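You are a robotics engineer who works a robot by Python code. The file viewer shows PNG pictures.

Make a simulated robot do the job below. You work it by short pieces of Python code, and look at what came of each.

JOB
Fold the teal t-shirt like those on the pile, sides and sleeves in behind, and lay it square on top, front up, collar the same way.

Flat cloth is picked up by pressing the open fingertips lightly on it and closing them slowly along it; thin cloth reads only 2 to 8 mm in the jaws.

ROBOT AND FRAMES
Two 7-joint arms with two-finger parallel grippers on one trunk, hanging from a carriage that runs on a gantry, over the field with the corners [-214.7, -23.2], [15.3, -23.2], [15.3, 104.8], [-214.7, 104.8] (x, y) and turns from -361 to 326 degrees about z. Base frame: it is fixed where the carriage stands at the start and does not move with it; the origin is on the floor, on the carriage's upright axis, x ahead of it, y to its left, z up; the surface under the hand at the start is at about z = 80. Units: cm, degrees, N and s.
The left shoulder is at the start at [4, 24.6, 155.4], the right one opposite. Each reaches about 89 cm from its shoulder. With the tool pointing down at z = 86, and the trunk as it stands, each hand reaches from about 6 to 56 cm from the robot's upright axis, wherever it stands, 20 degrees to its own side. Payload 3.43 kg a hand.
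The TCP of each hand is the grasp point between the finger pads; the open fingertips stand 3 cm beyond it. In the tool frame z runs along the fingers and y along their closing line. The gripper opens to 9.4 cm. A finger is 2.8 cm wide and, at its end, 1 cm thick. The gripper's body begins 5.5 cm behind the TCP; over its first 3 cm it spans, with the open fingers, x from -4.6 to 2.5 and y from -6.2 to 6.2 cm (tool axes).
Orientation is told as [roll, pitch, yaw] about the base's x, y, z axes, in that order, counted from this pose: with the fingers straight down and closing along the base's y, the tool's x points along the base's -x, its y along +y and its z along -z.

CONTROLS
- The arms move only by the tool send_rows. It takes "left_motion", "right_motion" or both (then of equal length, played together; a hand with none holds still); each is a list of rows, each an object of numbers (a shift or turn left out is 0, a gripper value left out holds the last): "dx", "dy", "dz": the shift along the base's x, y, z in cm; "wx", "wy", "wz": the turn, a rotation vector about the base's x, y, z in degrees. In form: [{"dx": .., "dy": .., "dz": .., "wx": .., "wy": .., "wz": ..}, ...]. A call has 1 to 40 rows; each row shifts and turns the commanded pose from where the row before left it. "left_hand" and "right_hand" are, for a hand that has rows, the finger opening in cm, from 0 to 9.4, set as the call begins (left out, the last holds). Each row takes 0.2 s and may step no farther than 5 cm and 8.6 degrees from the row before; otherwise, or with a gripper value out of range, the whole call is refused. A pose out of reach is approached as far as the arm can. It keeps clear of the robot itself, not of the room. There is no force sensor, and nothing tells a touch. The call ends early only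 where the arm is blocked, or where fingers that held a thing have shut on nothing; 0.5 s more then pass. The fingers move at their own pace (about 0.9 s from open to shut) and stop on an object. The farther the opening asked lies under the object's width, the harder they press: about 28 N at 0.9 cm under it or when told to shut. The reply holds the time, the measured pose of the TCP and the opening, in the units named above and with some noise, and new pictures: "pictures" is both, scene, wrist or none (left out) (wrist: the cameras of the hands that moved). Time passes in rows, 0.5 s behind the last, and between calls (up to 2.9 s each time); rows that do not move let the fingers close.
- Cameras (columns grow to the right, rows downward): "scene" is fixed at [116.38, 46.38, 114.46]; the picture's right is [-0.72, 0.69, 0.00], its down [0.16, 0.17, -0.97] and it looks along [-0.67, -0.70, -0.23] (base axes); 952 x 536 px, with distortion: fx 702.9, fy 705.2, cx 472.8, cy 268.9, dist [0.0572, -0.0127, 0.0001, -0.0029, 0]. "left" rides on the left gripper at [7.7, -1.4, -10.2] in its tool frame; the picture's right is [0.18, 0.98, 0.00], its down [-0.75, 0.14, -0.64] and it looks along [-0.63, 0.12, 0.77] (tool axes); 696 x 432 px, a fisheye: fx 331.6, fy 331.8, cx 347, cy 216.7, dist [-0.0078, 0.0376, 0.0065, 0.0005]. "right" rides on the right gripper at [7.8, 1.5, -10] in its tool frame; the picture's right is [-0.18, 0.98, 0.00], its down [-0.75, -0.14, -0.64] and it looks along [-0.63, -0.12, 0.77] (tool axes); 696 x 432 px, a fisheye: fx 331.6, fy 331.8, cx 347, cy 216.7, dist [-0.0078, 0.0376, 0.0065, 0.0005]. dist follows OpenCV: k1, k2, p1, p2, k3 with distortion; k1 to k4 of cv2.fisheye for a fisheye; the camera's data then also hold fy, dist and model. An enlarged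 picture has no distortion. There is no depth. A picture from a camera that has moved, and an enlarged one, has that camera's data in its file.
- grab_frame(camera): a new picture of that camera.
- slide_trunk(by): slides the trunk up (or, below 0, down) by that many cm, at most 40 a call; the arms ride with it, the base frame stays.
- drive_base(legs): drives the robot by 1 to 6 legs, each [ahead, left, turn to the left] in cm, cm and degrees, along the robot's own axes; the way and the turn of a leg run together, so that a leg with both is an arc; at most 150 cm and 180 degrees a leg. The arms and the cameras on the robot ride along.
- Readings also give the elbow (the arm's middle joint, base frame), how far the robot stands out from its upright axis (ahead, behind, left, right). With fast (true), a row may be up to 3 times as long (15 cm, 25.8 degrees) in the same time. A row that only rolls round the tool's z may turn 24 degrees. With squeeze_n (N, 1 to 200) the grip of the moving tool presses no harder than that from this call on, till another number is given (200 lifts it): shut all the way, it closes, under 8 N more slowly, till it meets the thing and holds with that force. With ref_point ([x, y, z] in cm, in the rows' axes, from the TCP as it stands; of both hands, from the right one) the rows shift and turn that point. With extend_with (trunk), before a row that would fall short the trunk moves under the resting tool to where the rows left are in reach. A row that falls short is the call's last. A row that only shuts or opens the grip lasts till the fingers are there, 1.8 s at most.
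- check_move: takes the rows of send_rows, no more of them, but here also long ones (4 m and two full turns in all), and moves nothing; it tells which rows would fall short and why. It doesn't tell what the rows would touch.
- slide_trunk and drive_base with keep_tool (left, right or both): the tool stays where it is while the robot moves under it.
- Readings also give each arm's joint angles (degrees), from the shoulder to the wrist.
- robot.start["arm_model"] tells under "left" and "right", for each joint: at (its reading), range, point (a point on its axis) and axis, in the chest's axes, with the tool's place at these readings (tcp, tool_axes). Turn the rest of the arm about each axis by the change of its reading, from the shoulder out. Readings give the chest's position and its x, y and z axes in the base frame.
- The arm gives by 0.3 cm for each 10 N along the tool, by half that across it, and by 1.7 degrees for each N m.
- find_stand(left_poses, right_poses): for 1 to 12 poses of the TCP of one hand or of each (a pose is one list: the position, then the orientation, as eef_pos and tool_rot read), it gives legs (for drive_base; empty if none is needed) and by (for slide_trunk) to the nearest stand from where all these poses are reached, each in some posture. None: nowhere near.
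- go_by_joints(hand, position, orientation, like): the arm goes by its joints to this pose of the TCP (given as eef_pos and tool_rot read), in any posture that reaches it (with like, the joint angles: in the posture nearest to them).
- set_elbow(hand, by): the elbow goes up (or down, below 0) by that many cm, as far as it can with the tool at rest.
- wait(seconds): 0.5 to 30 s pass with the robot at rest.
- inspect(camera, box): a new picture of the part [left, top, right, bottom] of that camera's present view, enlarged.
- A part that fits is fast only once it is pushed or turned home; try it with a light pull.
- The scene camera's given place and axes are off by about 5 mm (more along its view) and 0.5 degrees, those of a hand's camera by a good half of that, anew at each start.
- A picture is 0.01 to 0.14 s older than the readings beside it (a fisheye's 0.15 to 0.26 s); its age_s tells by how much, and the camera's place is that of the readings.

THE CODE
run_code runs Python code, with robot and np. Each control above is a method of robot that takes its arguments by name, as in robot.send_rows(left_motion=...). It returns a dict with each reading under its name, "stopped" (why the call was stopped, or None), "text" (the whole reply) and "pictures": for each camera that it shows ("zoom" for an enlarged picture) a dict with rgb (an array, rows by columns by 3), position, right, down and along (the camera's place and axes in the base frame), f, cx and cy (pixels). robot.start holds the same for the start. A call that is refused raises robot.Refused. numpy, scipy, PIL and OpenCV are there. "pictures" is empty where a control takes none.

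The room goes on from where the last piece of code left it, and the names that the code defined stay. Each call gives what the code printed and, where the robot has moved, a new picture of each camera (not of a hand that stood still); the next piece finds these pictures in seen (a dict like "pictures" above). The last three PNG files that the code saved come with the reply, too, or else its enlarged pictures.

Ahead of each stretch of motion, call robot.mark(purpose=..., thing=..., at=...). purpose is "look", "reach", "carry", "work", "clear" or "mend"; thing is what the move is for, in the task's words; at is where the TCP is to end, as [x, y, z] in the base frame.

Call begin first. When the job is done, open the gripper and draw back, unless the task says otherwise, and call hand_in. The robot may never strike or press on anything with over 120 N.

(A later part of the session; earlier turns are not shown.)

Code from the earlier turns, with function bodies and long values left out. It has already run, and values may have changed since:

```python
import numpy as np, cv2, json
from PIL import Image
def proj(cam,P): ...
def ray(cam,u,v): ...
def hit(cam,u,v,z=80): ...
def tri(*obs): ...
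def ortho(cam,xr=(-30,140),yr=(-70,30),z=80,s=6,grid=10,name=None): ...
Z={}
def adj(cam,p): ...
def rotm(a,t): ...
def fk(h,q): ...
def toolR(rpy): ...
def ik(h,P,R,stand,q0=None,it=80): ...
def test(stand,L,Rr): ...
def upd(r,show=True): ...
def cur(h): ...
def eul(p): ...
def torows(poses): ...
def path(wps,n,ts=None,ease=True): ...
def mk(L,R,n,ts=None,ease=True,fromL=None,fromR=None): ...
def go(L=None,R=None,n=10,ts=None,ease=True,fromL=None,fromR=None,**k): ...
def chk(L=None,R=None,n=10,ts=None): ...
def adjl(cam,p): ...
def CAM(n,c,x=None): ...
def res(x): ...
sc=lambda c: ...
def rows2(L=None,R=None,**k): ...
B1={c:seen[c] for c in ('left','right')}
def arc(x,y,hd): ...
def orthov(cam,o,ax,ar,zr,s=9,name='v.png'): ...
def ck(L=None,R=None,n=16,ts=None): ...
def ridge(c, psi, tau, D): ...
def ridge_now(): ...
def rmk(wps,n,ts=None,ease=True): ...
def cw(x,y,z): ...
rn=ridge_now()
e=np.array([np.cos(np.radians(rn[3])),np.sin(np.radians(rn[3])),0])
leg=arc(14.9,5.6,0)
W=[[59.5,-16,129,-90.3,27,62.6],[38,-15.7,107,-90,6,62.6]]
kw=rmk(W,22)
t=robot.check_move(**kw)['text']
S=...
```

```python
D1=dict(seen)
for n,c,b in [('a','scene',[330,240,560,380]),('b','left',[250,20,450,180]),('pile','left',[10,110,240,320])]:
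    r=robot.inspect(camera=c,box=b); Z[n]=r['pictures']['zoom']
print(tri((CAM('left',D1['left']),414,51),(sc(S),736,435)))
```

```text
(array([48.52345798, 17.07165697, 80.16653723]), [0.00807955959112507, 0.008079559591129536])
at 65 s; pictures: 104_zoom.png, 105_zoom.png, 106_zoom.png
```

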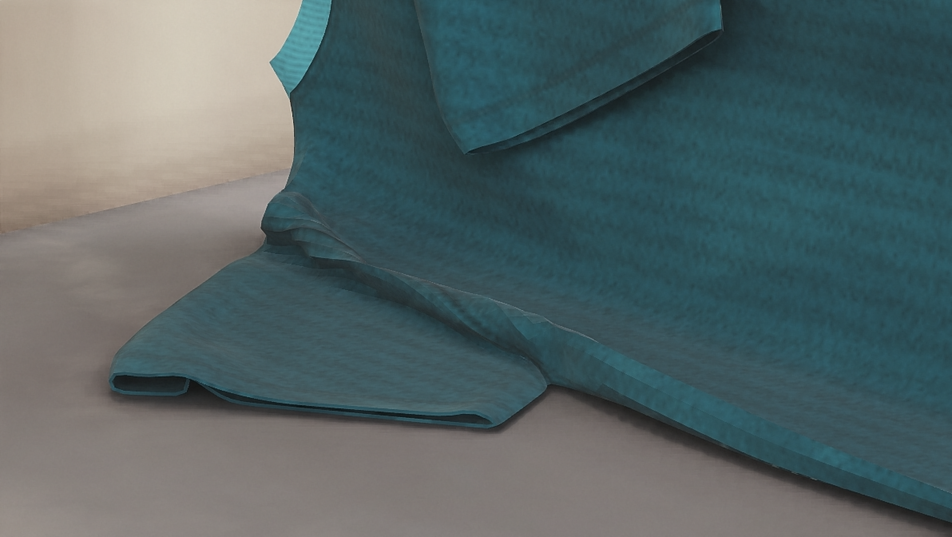

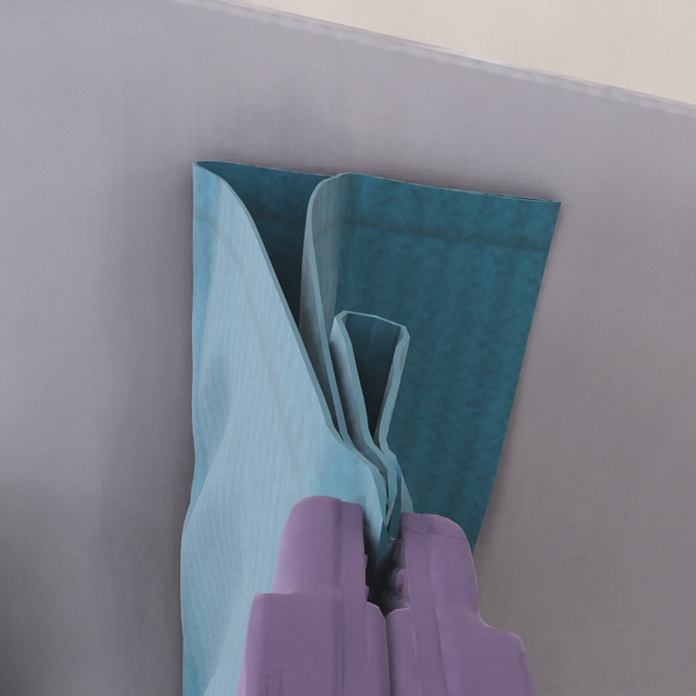

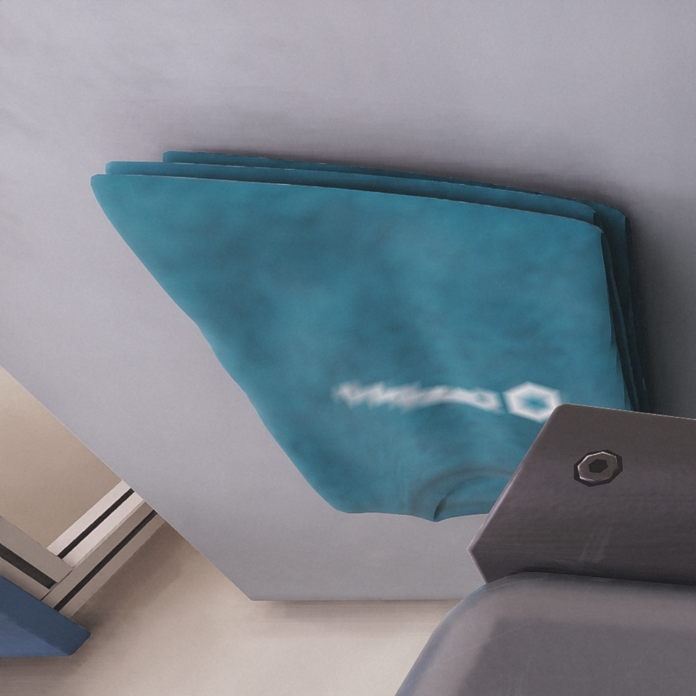

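```python
for W in ([[31,-15.7,107.5,-90,8,62.6]],):
    kw=rmk(W,8); t=robot.check_move(**kw)['text']; print(t)
if 'every row' in t:
    r=upd(robot.send_rows(**kw,pictures='none')); print(ridge_now())
    for n,c,b in [('a','scene',[330,240,560,380]),('b','left',[250,20,480,180])]:
        r=robot.inspect(camera=c,box=b); Z[n]=r['pictures']['zoom']
```

```text
every row is in reach
t 68.2 stopped None
  left [30.56, 15.55, 110.44] [8.1, 0.1, -90.1] open 0.43 q [-8.1, 39.1, -61.4, 126.3, -25.0, -84.1, 3.7] elb [17.3, 49.2, 134.4]
  right [30.44, -47.08, 110.38] [7.9, 0.1, -89.9] open 0.35 q [-4.1, -11.6, 60.4, 109.1, 56.4, -96.0, -28.0] elb [18.1, -15.2, 128.6]
  base [15.07, 4.97, -0.7] chest [15.24, 5.35, 162.35]
[ 30.91751803 -15.75982404 107.43920484 -90.11928554   8.
  62.62870593]
at 68 s; pictures: scene, right, left, 109_zoom.png, 110_zoom.png
```

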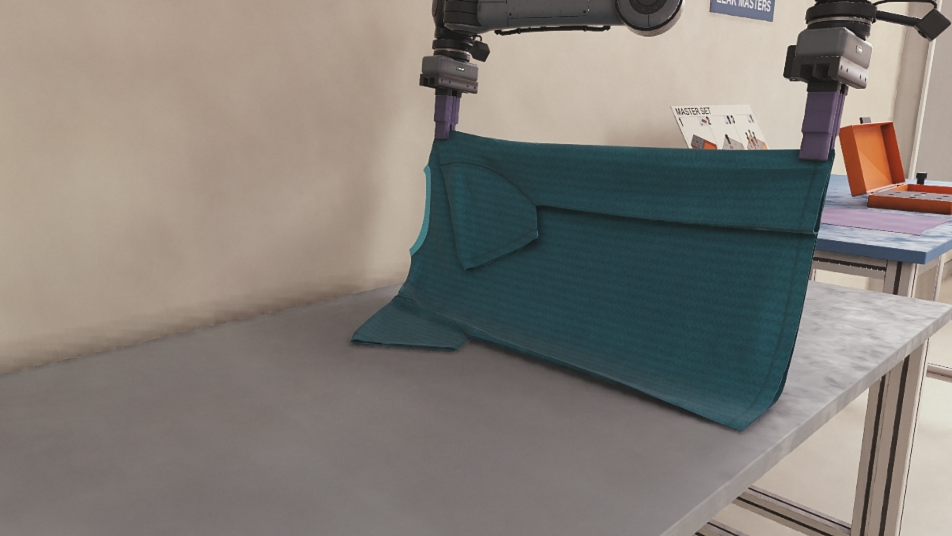

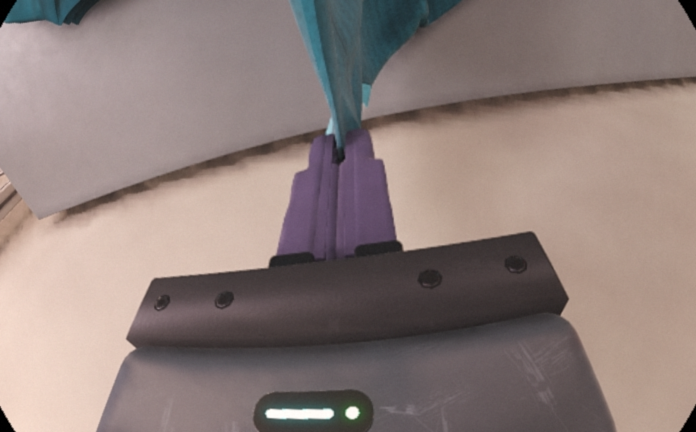

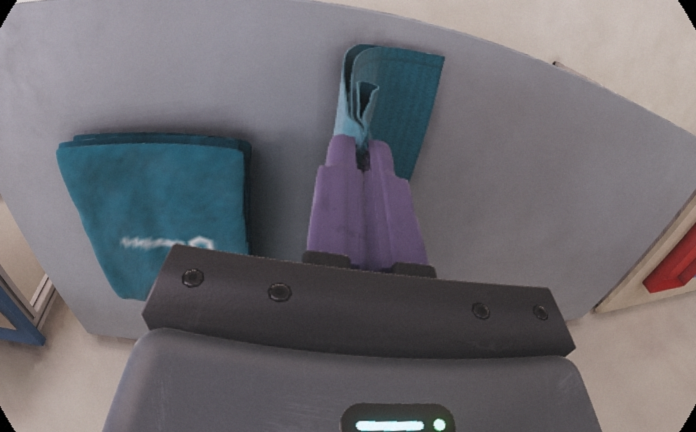

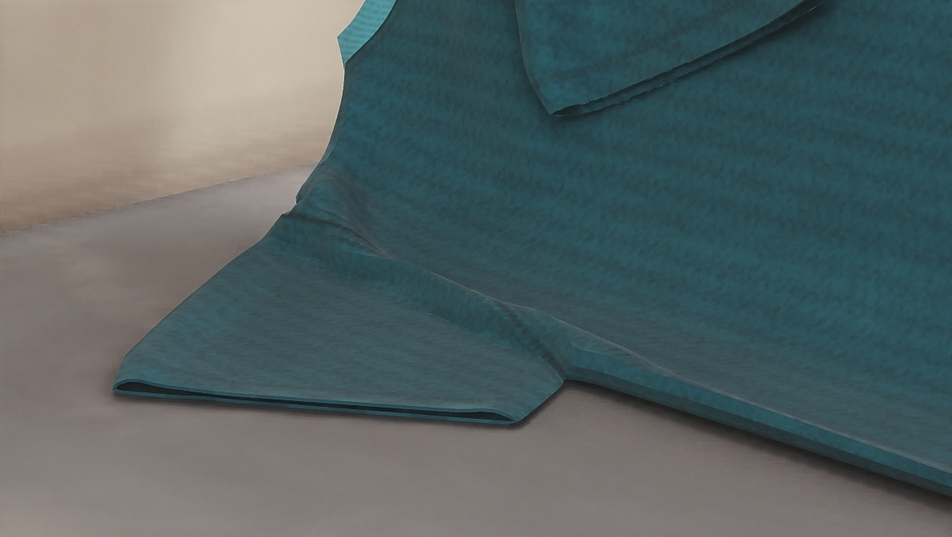

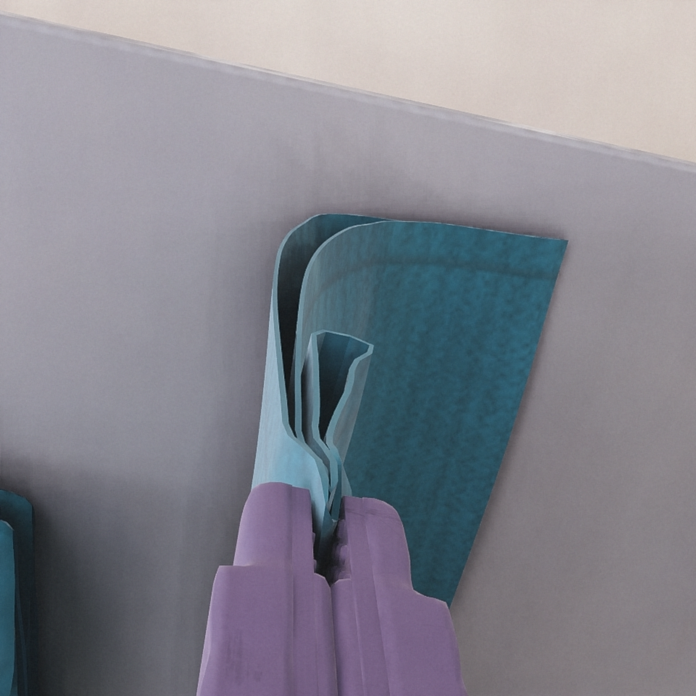

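```python
D2=dict(seen); cl=lambda c:CAM('left',c); cr=lambda c:CAM('right',c)
print('hem corner',tri((cl(Z['b']),567,240),(sc(D2['scene']),741,431)))
c=sc(Z['a'])
for n,uv,z in [('armpit',(563,379),80.3),('cuff lo',(515,423),80.2),('tip',(113,388),80.3),('side',(950,497),80.3),('shoulder',(282,214),81.0)]: print(n,hit(c,*uv,z).round(1))
print('pile')
print(tri((cl(Z['pile']),600,228),(sc(Z['p2']),365,335),(cl(B1['left']),556,141)))
print(tri((cl(Z['pile']),91,181),(sc(Z['p2']),807,146)))
print(tri((cl(Z['pile']),436,521),(sc(Z['p1']),395,134)))
print(tri((cl(Z['pile']),340,511),(sc(Z['p1']),585,84)))
print(tri((cr(B1['right']),392,107),(sc(Z['p1']),97,222)))
print('logo',tri((cl(Z['pile']),534,401),(sc(Z['p1']),698,265)))
im=ortho(cl(Z['pile']),xr=(-12,30),yr=(-40,8),z=85.2,s=14,grid=5,name='o1.png')
```

```text
hem corner (array([47.15160843, 16.98946717, 80.11034934]), [0.0034145449185010264, 0.0034145449184986693])
armpit [ 47.7 -24.   80.3]
cuff lo [ 52.1 -21.9  80.2]
tip [ 60.5 -35.2  80.3]
side [46.8 -6.2 80.3]
shoulder [ 42.3 -47.7  81. ]
pile
(array([23.37912307,  2.63463899, 85.05502643]), [0.08219822153034757, 0.07151735591415899, 0.025304905823325462])
(array([-3.61437946,  2.19454047, 84.89254791]), [0.2042690857186619, 0.2042690857186701])
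(array([  3.8045914 , -32.76422914,  84.21331927]), [0.01603841551998487, 0.01603841551996757])
(array([ -2.58135885, -29.65498573,  85.38186938]), [0.03333236273047101, 0.03333236273046159])
(array([ 24.34411899, -28.54781819,  85.49168173]), [0.008358891853141807, 0.008358891853150825])
logo (array([ 16.63868187, -13.47289328,  85.55536526]), [0.046555475060944665, 0.04655547506092273])
at 68 s; pictures: o1.png
```

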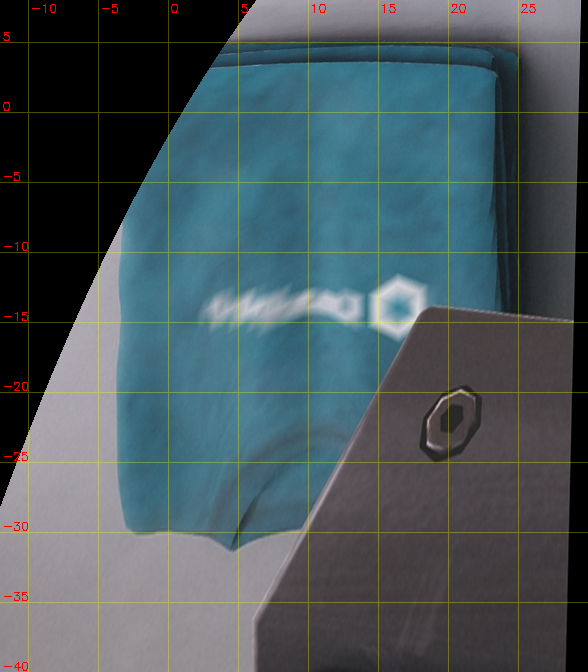

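```python
W=[[38,-15.7,107.2,-90,4,62.6],[44,-15.7,102.3,-90,0,62.6],[54,-15.7,92.2,-90,-4,62.6]]
kw=rmk(W,22); t=robot.check_move(**kw)['text']; print(t)
if 'every row' in t:
    robot.mark(purpose='work',thing='body of the teal t-shirt, laid front up over both sides',at=[62.5,-47,86])
    r=upd(robot.send_rows(**kw,pictures='none')); print(ridge_now())
```

```text
every row is in reach
t 74.2 stopped None
  left [54.22, 15.66, 95.25] [-4.1, -0.4, -89.8] open 0.39 q [7.8, 3.5, -23.7, 64.8, -28.2, -72.2, -39.4] elb [27.0, 30.7, 129.2]
  right [54.24, -46.96, 95.2] [-3.7, 0.3, -89.9] open 0.35 q [26.3, 6.5, 48.2, 40.2, 37.7, -60.2, 9.4] elb [35.5, -25.7, 133.3]
  base [15.08, 4.97, -0.7] chest [15.25, 5.36, 162.35]
[ 54.02597895 -15.65315077  92.23202238 -89.96265232  -3.9
  62.58305844]
at 74 s; pictures: scene, right, left
```

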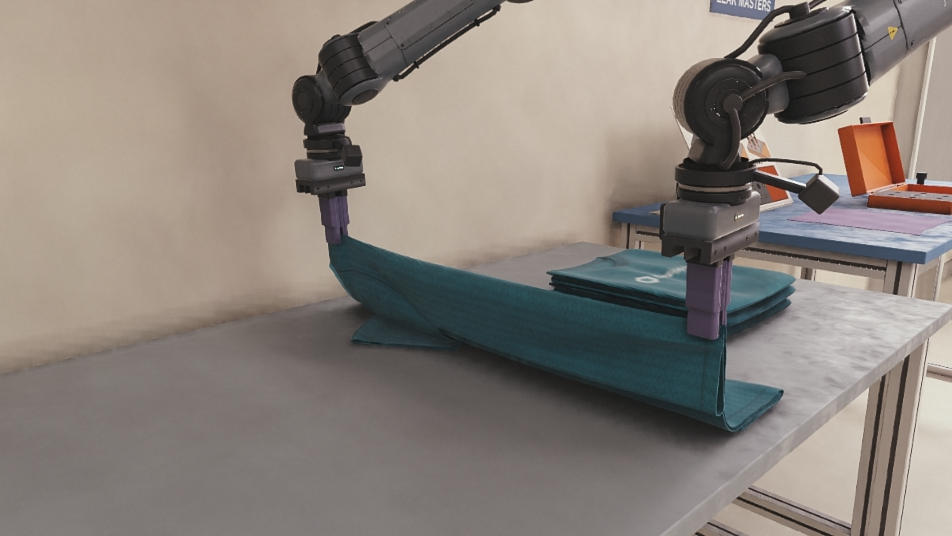

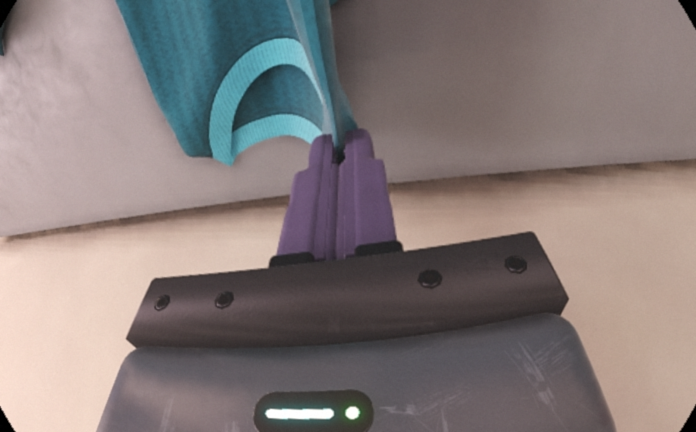

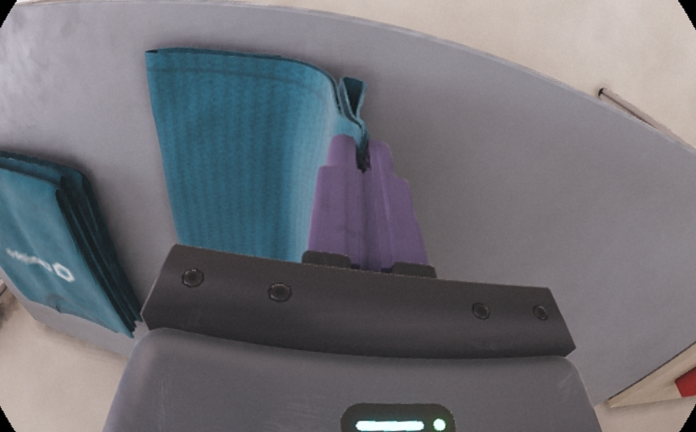

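```python
E1=dict(seen)
a=ortho(cl(E1['left']),xr=(25,70),yr=(-58,22),z=81,s=9,grid=5); b=ortho(cr(E1['right']),xr=(25,70),yr=(-58,22),z=81,s=9,grid=5); c=ortho(sc(E1['scene']),xr=(25,70),yr=(-58,22),z=80.5,s=9,grid=5)
Image.fromarray(np.hstack([a,b,c])).save('o1.png')
print(tri((cl(E1['left']),146,52),(sc(E1['scene']),783,391)))
r=robot.inspect(camera='scene',box=[660,320,820,450]); Image.fromarray(r['pictures']['zoom']['rgb']).save('z1.png')
r=robot.inspect(camera='scene',box=[300,220,520,370]); Image.fromarray(r['pictures']['zoom']['rgb']).save('z2.png')
```

```text
(array([35.52716168, 16.51351162, 81.02106406]), [0.04645293269480076, 0.046452932694798825])
at 75 s; pictures: o1.png, z1.png, z2.png
```

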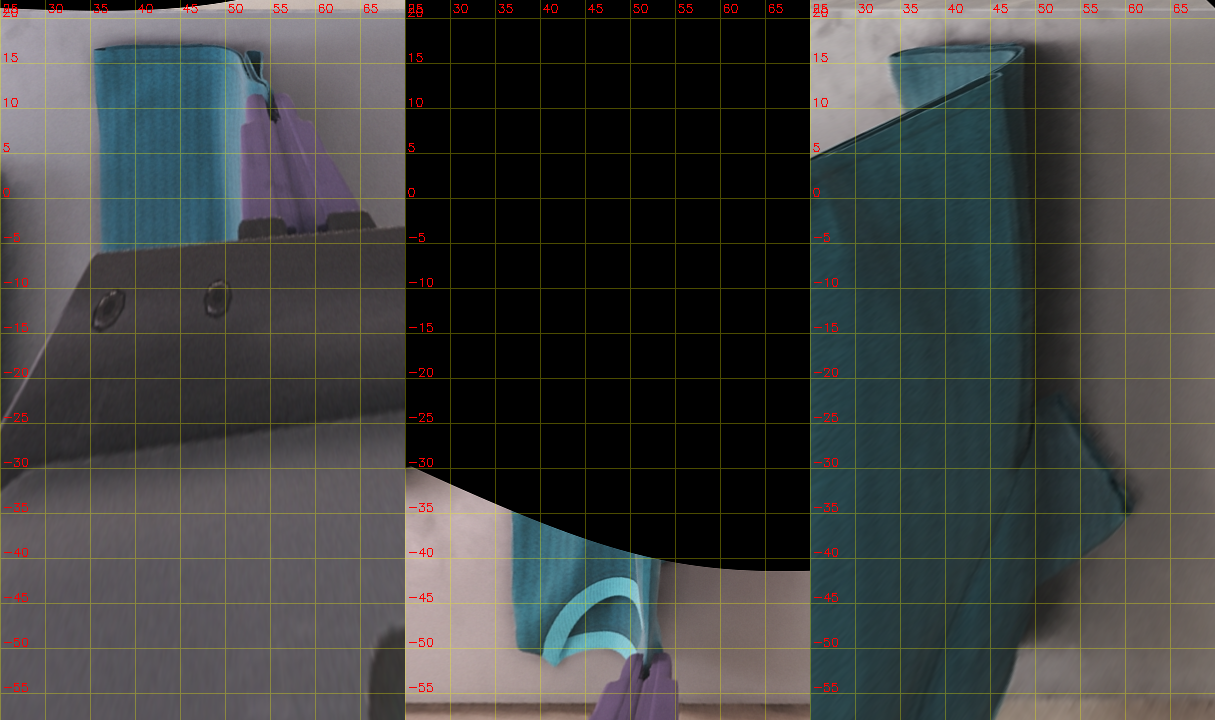

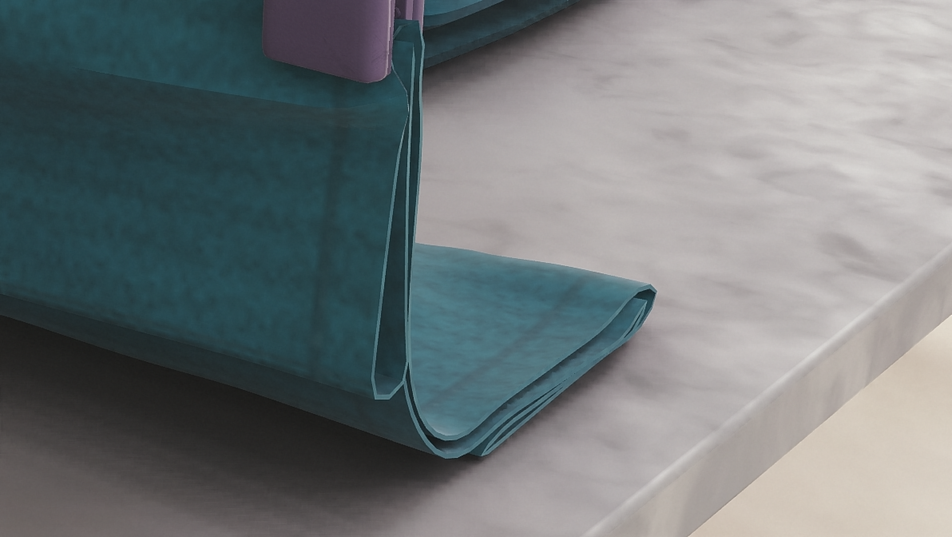

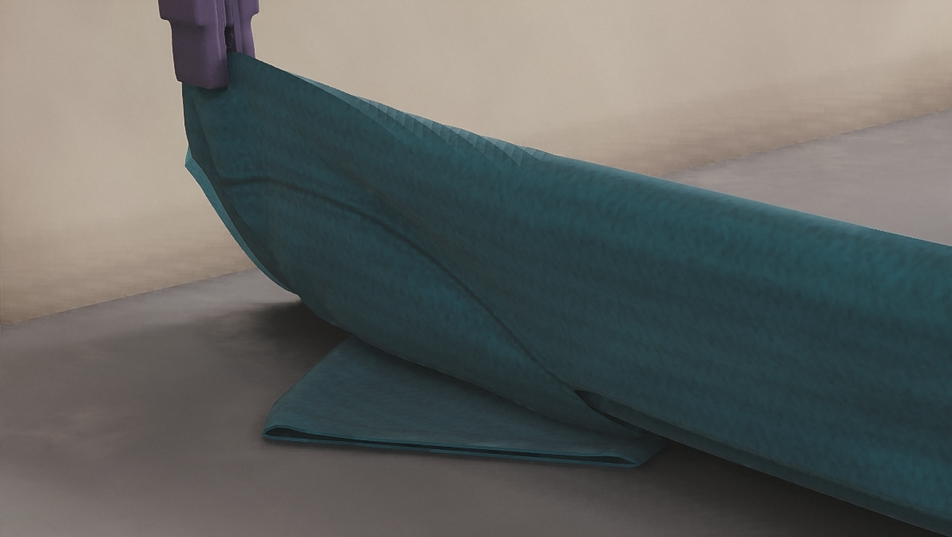

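```python
r=upd(robot.slide_trunk(by=-23,keep_tool='both')); print(ridge_now())
W=[[58.6,-15.65,87,-90,-12,62.6],[61.4,-15.65,82.2,-90,-20,62.4]]
kw=rmk(W,12); t=robot.check_move(**kw)['text']; print(t)
if 'every row' in t and r['stopped'] is None:
    r=upd(robot.send_rows(**kw,pictures='none')); print(ridge_now())
    r=robot.inspect(camera='scene',box=[560,330,820,500])
```

```text
t 77.6 stopped None
  left [54.22, 15.65, 95.25] [-4.1, -0.3, -89.8] open 0.39 q [-1.2, -8.4, -6.0, 95.6, -39.8, -102.1, -43.6] elb [21.9, 24.6, 113.4]
  right [54.24, -47.02, 95.23] [-4.0, 0.0, -89.8] open 0.35 q [13.5, 15.9, 14.6, 71.8, 73.4, -100.6, -3.0] elb [29.3, -29.5, 116.2]
  base [15.08, 4.97, -0.7] chest [15.26, 5.35, 146.92]
[ 54.01814776 -15.6935734   92.24751326 -89.97698433  -4.05
  62.65432255]
right hand would fall short: row 11, 12 (row 11: the arm is stretched; short by 0.9 cm and 1.0 degrees; the last pose is in reach with the trunk moved by -15.0 cm; with extend_with the robot looks for a place from which the rows are in reach)
at 78 s; pictures: scene
```

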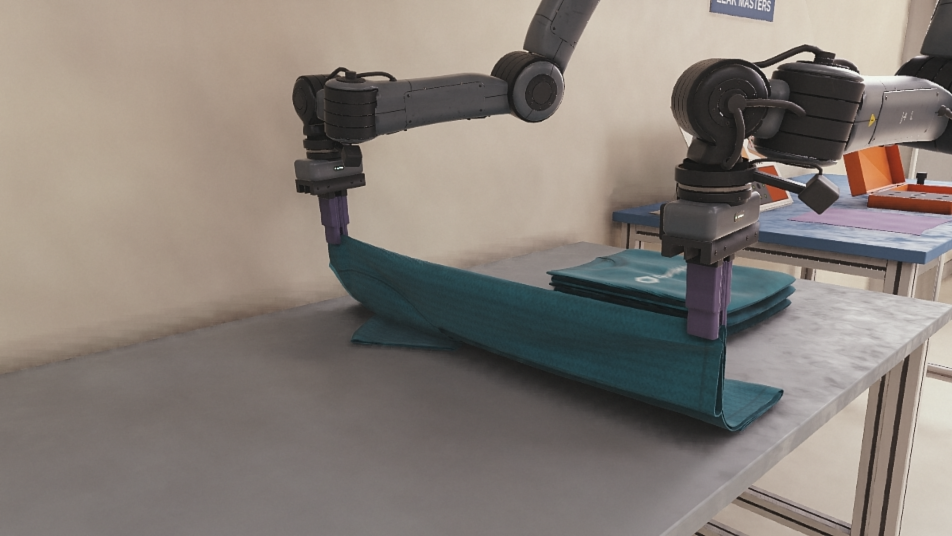

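```python
for tau in (-16,-13,-10,-6):
    W=[[58.6,-15.65,87,-90,(tau-4)/2,62.6],[61.4,-15.65,82.2,-90,tau,62.4]]
    kw=rmk(W,12); t=robot.check_move(**kw)['text']; print(tau,t[:150])
    if 'every row' in t: break
if 'every row' in t:
    r=upd(robot.send_rows(**kw,pictures='none')); print(ridge_now())
    r=robot.inspect(camera='scene',box=[540,340,800,510])
```

```text
-16 right hand would fall short: row 12 (row 12: the arm is stretched; short by 0.4 cm and 0.0 degrees; the last pose is in reach with the trunk moved by 
-13 every row is in reach
t 80.9 stopped None
  left [62.05, 15.58, 85.03] [-13.0, 0.2, -90.0] open 0.39 q [22.9, -4.5, -10.9, 49.4, -31.3, -84.7, -46.7] elb [35.5, 26.5, 116.9]
  right [62.13, -46.81, 85.08] [-12.8, 0.2, -90.2] open 0.35 q [43.7, 18.7, 21.9, 9.9, 21.7, -66.6, 42.1] elb [42.8, -31.6, 125.9]
  base [15.07, 4.97, -0.7] chest [15.25, 5.35, 146.8]
[ 61.42027052 -15.60363237  82.13073869 -89.91711841 -12.9
  62.38775534]
at 81 s; pictures: scene, right, left, 123_zoom.png
```

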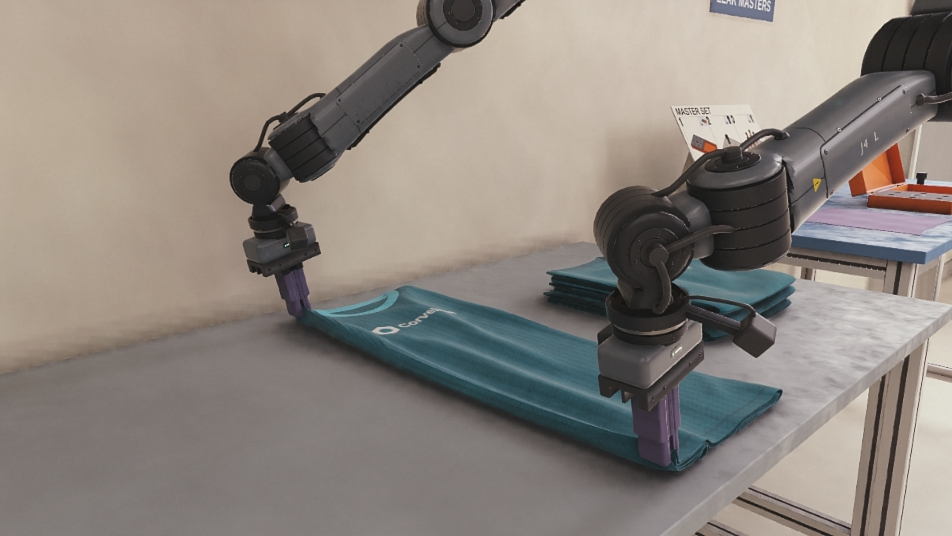

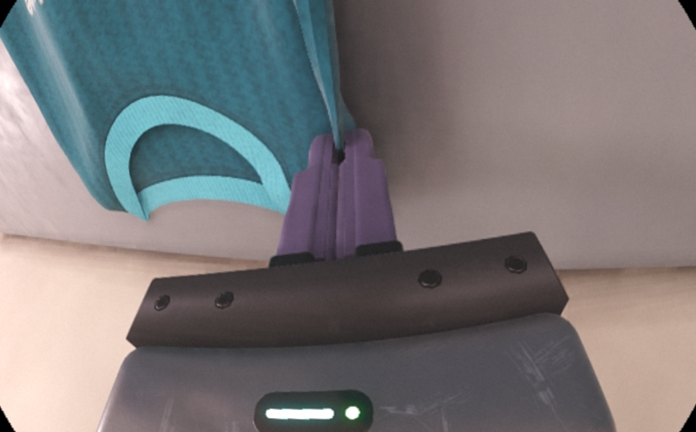

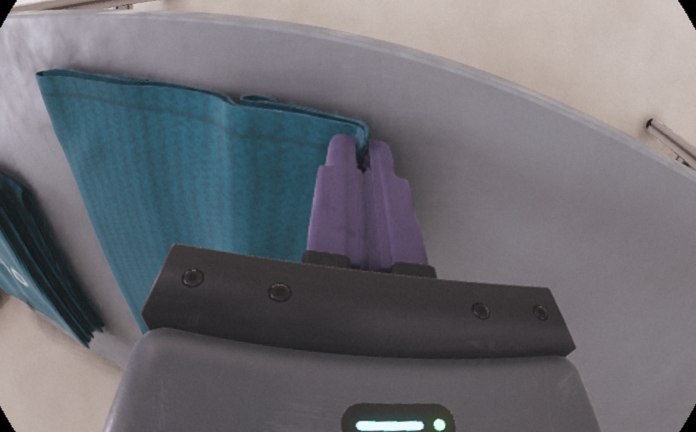

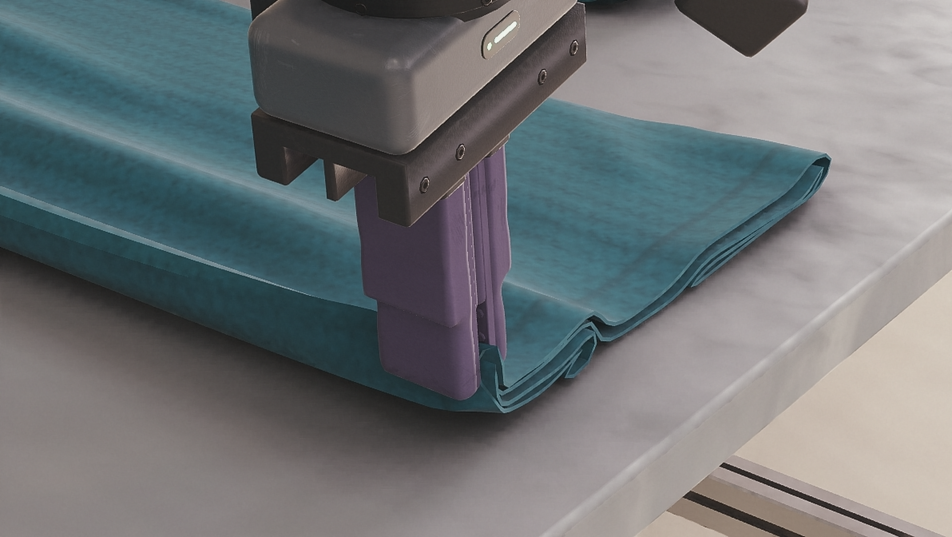

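```python
E2=dict(seen)
a=ortho(cl(E2['left']),xr=(25,70),yr=(-58,22),z=81.2,s=9,grid=5); b=ortho(cr(E2['right']),xr=(25,70),yr=(-58,22),z=81.2,s=9,grid=5); c=ortho(sc(E2['scene']),xr=(25,70),yr=(-58,22),z=81.5,s=9,grid=5)
Image.fromarray(np.hstack([a,b,c])).save('o1.png')
r=robot.inspect(camera='scene',box=[280,260,560,420]); Image.fromarray(r['pictures']['zoom']['rgb']).save('z1.png')
r=robot.inspect(camera='scene',box=[650,400,790,480]); Image.fromarray(r['pictures']['zoom']['rgb']).save('z2.png')
```

```text
at 81 s; pictures: o1.png, z1.png, z2.png
```

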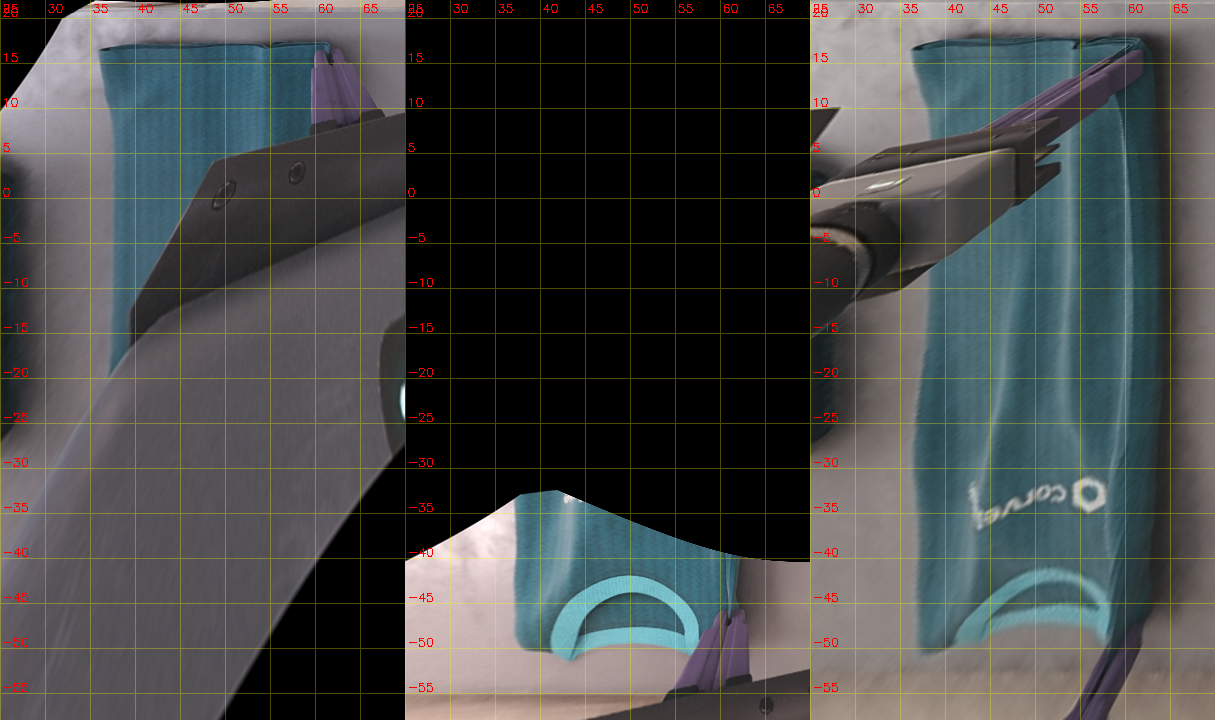

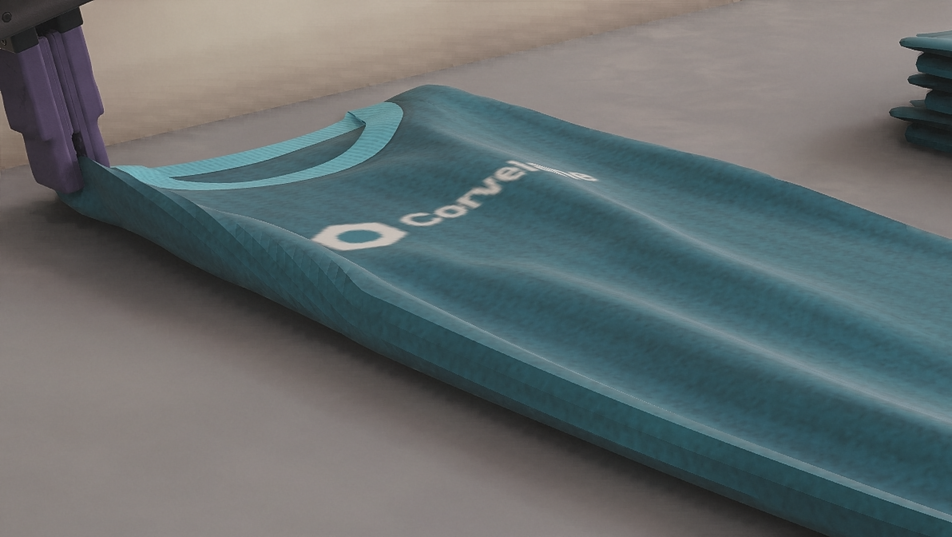

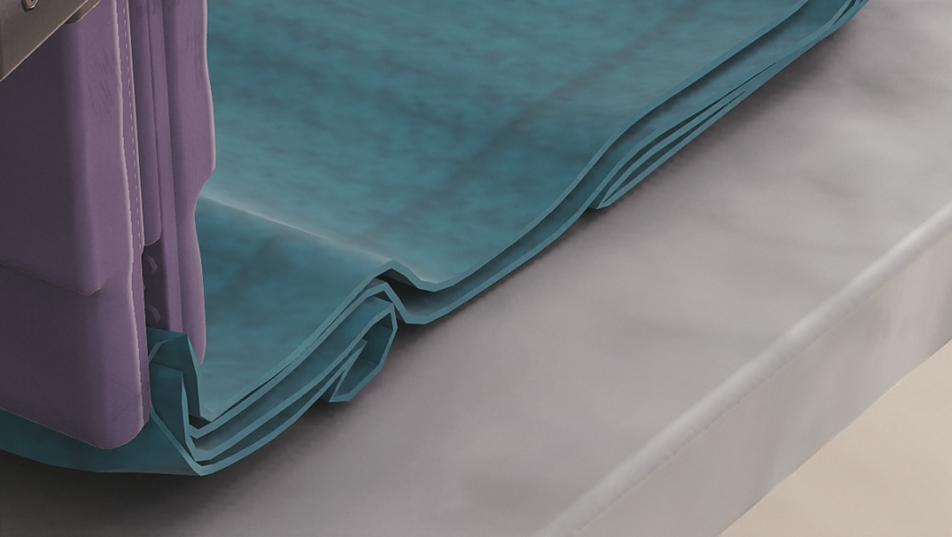

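```python
W=[[65.0,-15.6,82.3,-90,-2,62.5]]
kw=rmk(W,8); t=robot.check_move(**kw)['text']; print(t[:150])
if 'every row' in t:
    r=upd(robot.send_rows(**kw,pictures='none')); print(ridge_now())
def look3(z=81.2,xr=(25,75),yr=(-58,22)):
    global E3
    E3={c:robot.grab_frame(camera=c)['pictures'][c] for c in ('left','right','scene')}
    Image.fromarray(np.hstack([ortho(CAM(c,E3[c]),xr=xr,yr=yr,z=z,s=9,grid=5) for c in ('left','right','scene')])).save('o1.png')
def zoom(c,box,name):
    p=robot.inspect(camera=c,box=box)['pictures']['zoom']; Image.fromarray(p['rgb']).save(name); return p
look3(); zoom('scene',[620,400,790,495],'z2.png');
```

```text
every row is in reach
t 83.0 stopped None
  left [65.12, 15.65, 85.32] [-1.9, -0.3, -90.1] open 0.39 q [21.7, -0.8, -18.1, 54.5, -28.2, -75.5, -45.0] elb [34.8, 28.3, 116.5]
  right [65.07, -46.9, 85.28] [-2.4, -0.3, -89.9] open 0.35 q [36.7, 14.1, 30.6, 26.5, 22.7, -64.9, 36.1] elb [40.4, -29.4, 122.4]
  base [15.08, 4.97, -0.7] chest [15.25, 5.35, 146.84]
[ 64.98245392 -15.64071949  82.30218152 -90.06971315  -2.15
  62.55044619]
at 83 s; pictures: scene, right, left, o1.png, z2.png
```

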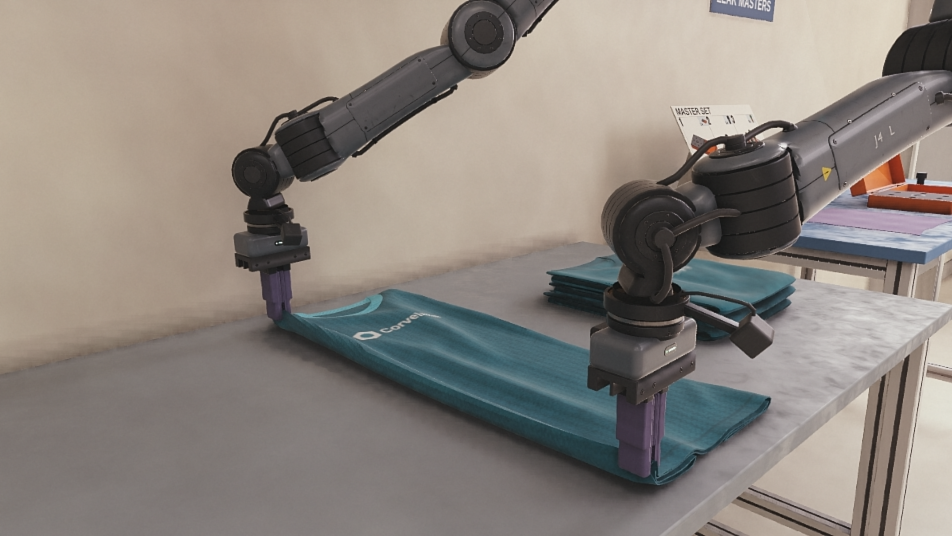

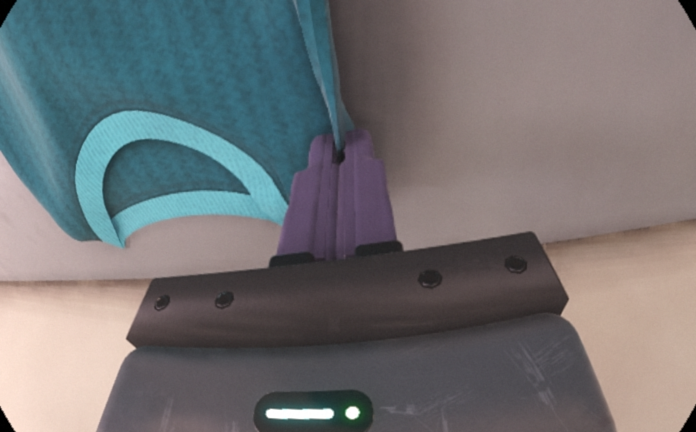

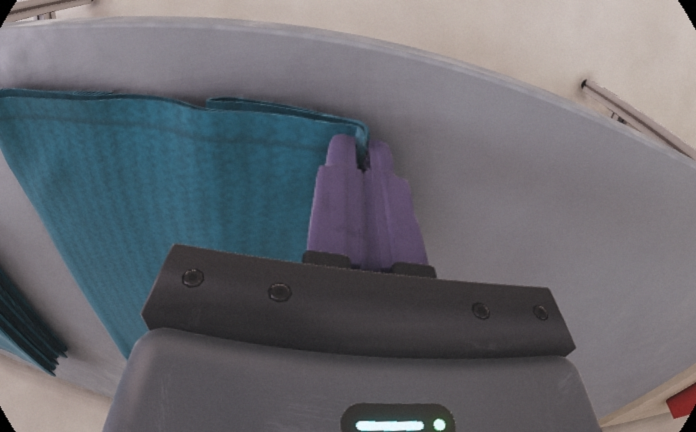

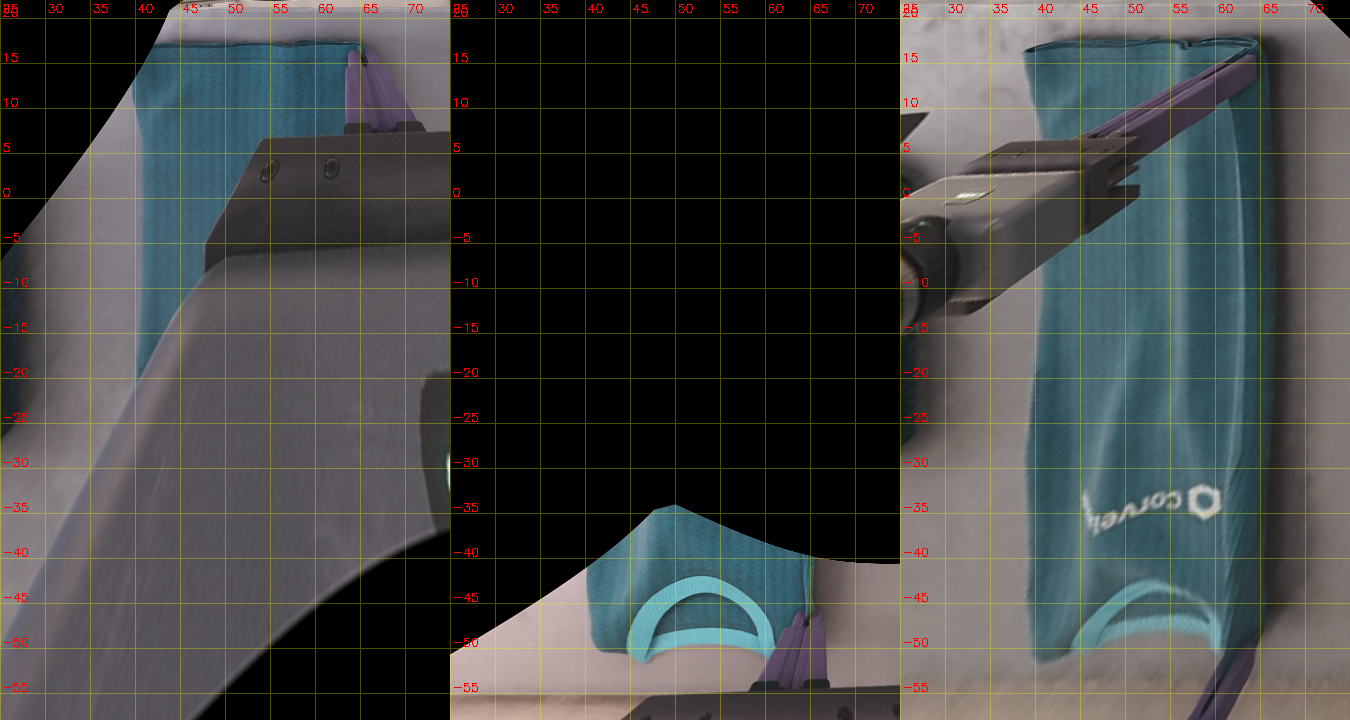

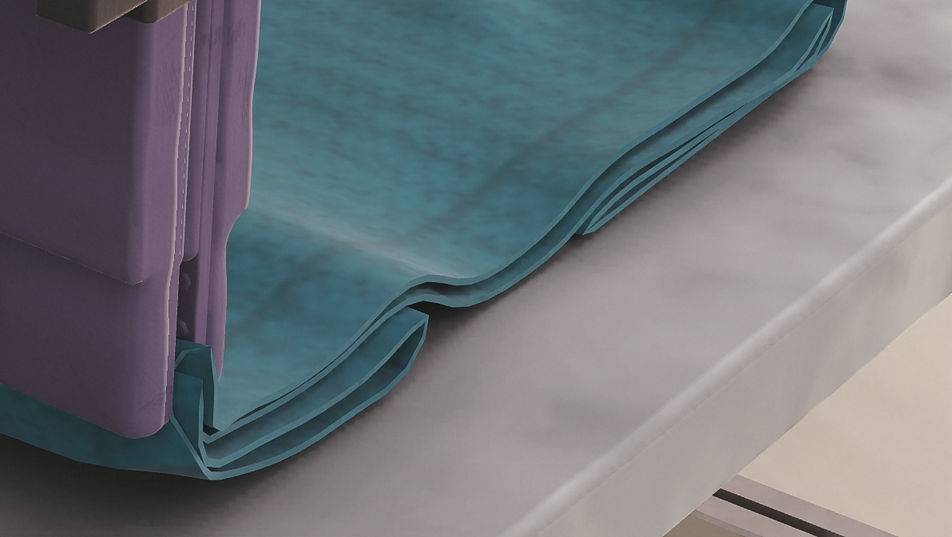

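```python
WL=[[66.3,15.65,85.4,-2,0,-90],[67.8,15.7,87.3,-2,0,-90],[68.2,17,91,0,0,-95],[69,26,93,0,0,-125]]
WR=[[66.3,-46.9,85.4,-2,0,-90],[67.6,-46.9,87.5,-2,0,-90],[65,-45,91.5,0,0,-84],[43,-17,92,0,0,0]]
ts=[0,4,6.5,9,22]
kw=mk(WL,WR,24,ts,ease=False); t=robot.check_move(**kw)['text']; print(t)
for st in [(15.2,17,-55,146.8),(15.2,15,-52,146.8),(15.2,13,-50,146.8)]:
    print(st); test(st,[[63.7,-15.7,83.2,0,0,-170]],[[43,-15.7,83.2,0,0,0],[43,-17,92,0,0,0]])
```

```text
every row is in reach
(15.2, 17, -55, 146.8)
  left [63.7, -15.7, 83.2, 0, 0, -170] err 0.0 [ 36.   7. -24.  32. -38. -57. -65.] minmar 30 elbow [ 53.  12. 121.] wrist(chest) [ 55.  21. -45.]
  right [43, -15.7, 83.2, 0, 0, 0] err 0.0 [ 23.  -8. -42.  49. -28. -69.  12.] minmar 15 elbow [ 11.  -9. 117.] wrist(chest) [ 43.   4. -45.]
  right [43, -17, 92, 0, 0, 0] err 0.0 [ 15.  -8. -31.  71. -23. -88.  -0.] minmar 15 elbow [  9.  -6. 115.] wrist(chest) [ 44.   3. -36.]
(15.2, 15, -52, 146.8)
  left [63.7, -15.7, 83.2, 0, 0, -170] err 0.0 [ 35.   7. -27.  34. -40. -57. -64.] minmar 30 elbow [ 53.  12. 121.] wrist(chest) [ 54.  19. -45.]
  right [43, -15.7, 83.2, 0, 0, 0] err 0.0 [ 19.  -5. -41.  55. -27. -71.  14.] minmar 18 elbow [ 11. -11. 116.] wrist(chest) [ 41.   3. -45.]
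  right [43, -17, 92, 0, 0, 0] err 0.0 [ 12.  -7. -31.  75. -19. -89.  -1.] minmar 16 elbow [  9.  -7. 115.] wrist(chest) [ 42.   2. -36.]
(15.2, 13, -50, 146.8)
  left [63.7, -15.7, 83.2, 0, 0, -170] err 0.0 [ 34.   8. -28.  37. -42. -58. -62.] minmar 31 elbow [ 53.  12. 120.] wrist(chest) [ 53.  19. -45.]
  right [43, -15.7, 83.2, 0, 0, 0] err 0.0 [ 16.  -4. -41.  59. -25. -73.  15.] minmar 19 elbow [ 10. -12. 115.] wrist(chest) [ 40.   3. -45.]
  right [43, -17, 92, 0, 0, 0] err 0.0 [  9.  -6. -33.  79. -17. -90.  -0.] minmar 17 elbow [  8.  -9. 114.] wrist(chest) [ 41.   2. -36.]
at 83 s; pictures: scene
```

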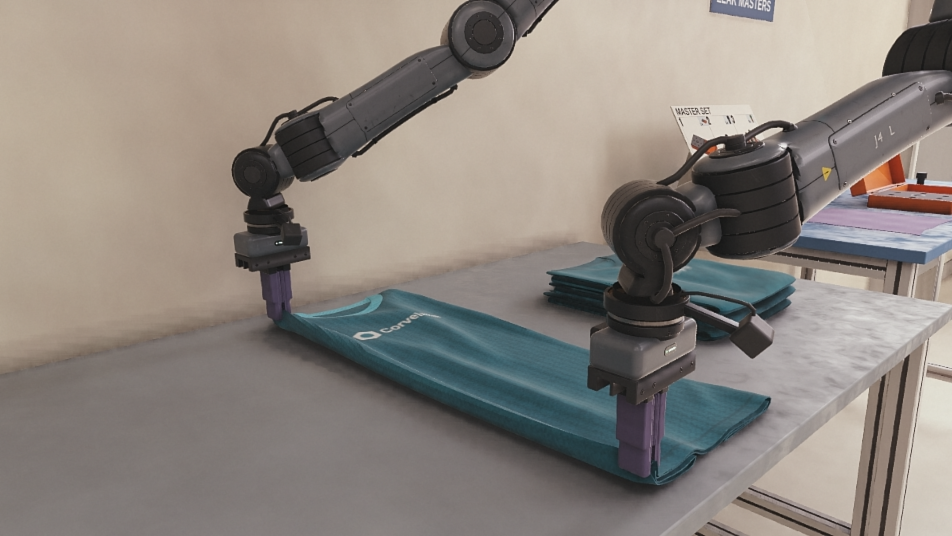

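```python
robot.mark(purpose='clear',thing='fold of the teal t-shirt',at=[65,-45,91.5])
r=rows2([(0,0,0),(0,0,0),(.4,0,0),(.7,0,.1),(.8,0,.5),(.7,0,1.3),(0,0,1.8),(0,0,1.5)],[(0,0,0),(0,0,0),(.4,0,0),(.7,0,.1),(.8,0,.5),(.6,0,1.4),(0,0,1.8),(-.3,0,1.5)],left_hand=3.5,right_hand=3.5,pictures='none')
look3(z=81.3); zoom('scene',[260,260,520,400],'z1.png'); zoom('scene',[600,380,800,500],'z2.png');
```

```text
t 85.9 stopped None
  left [67.76, 15.68, 90.5] [-1.8, -0.4, -90.1] open 3.51 q [23.7, -2.7, -12.6, 59.2, -32.2, -83.6, -44.8] elb [35.9, 27.4, 117.1]
  right [67.31, -46.88, 90.61] [-2.0, 0.0, -89.8] open 3.47 q [34.9, 13.0, 26.1, 39.1, 25.4, -76.2, 36.1] elb [39.8, -28.5, 121.6]
  base [15.08, 4.97, -0.7] chest [15.26, 5.36, 146.82]
at 86 s; pictures: scene, right, left, o1.png, z1.png, z2.png
```

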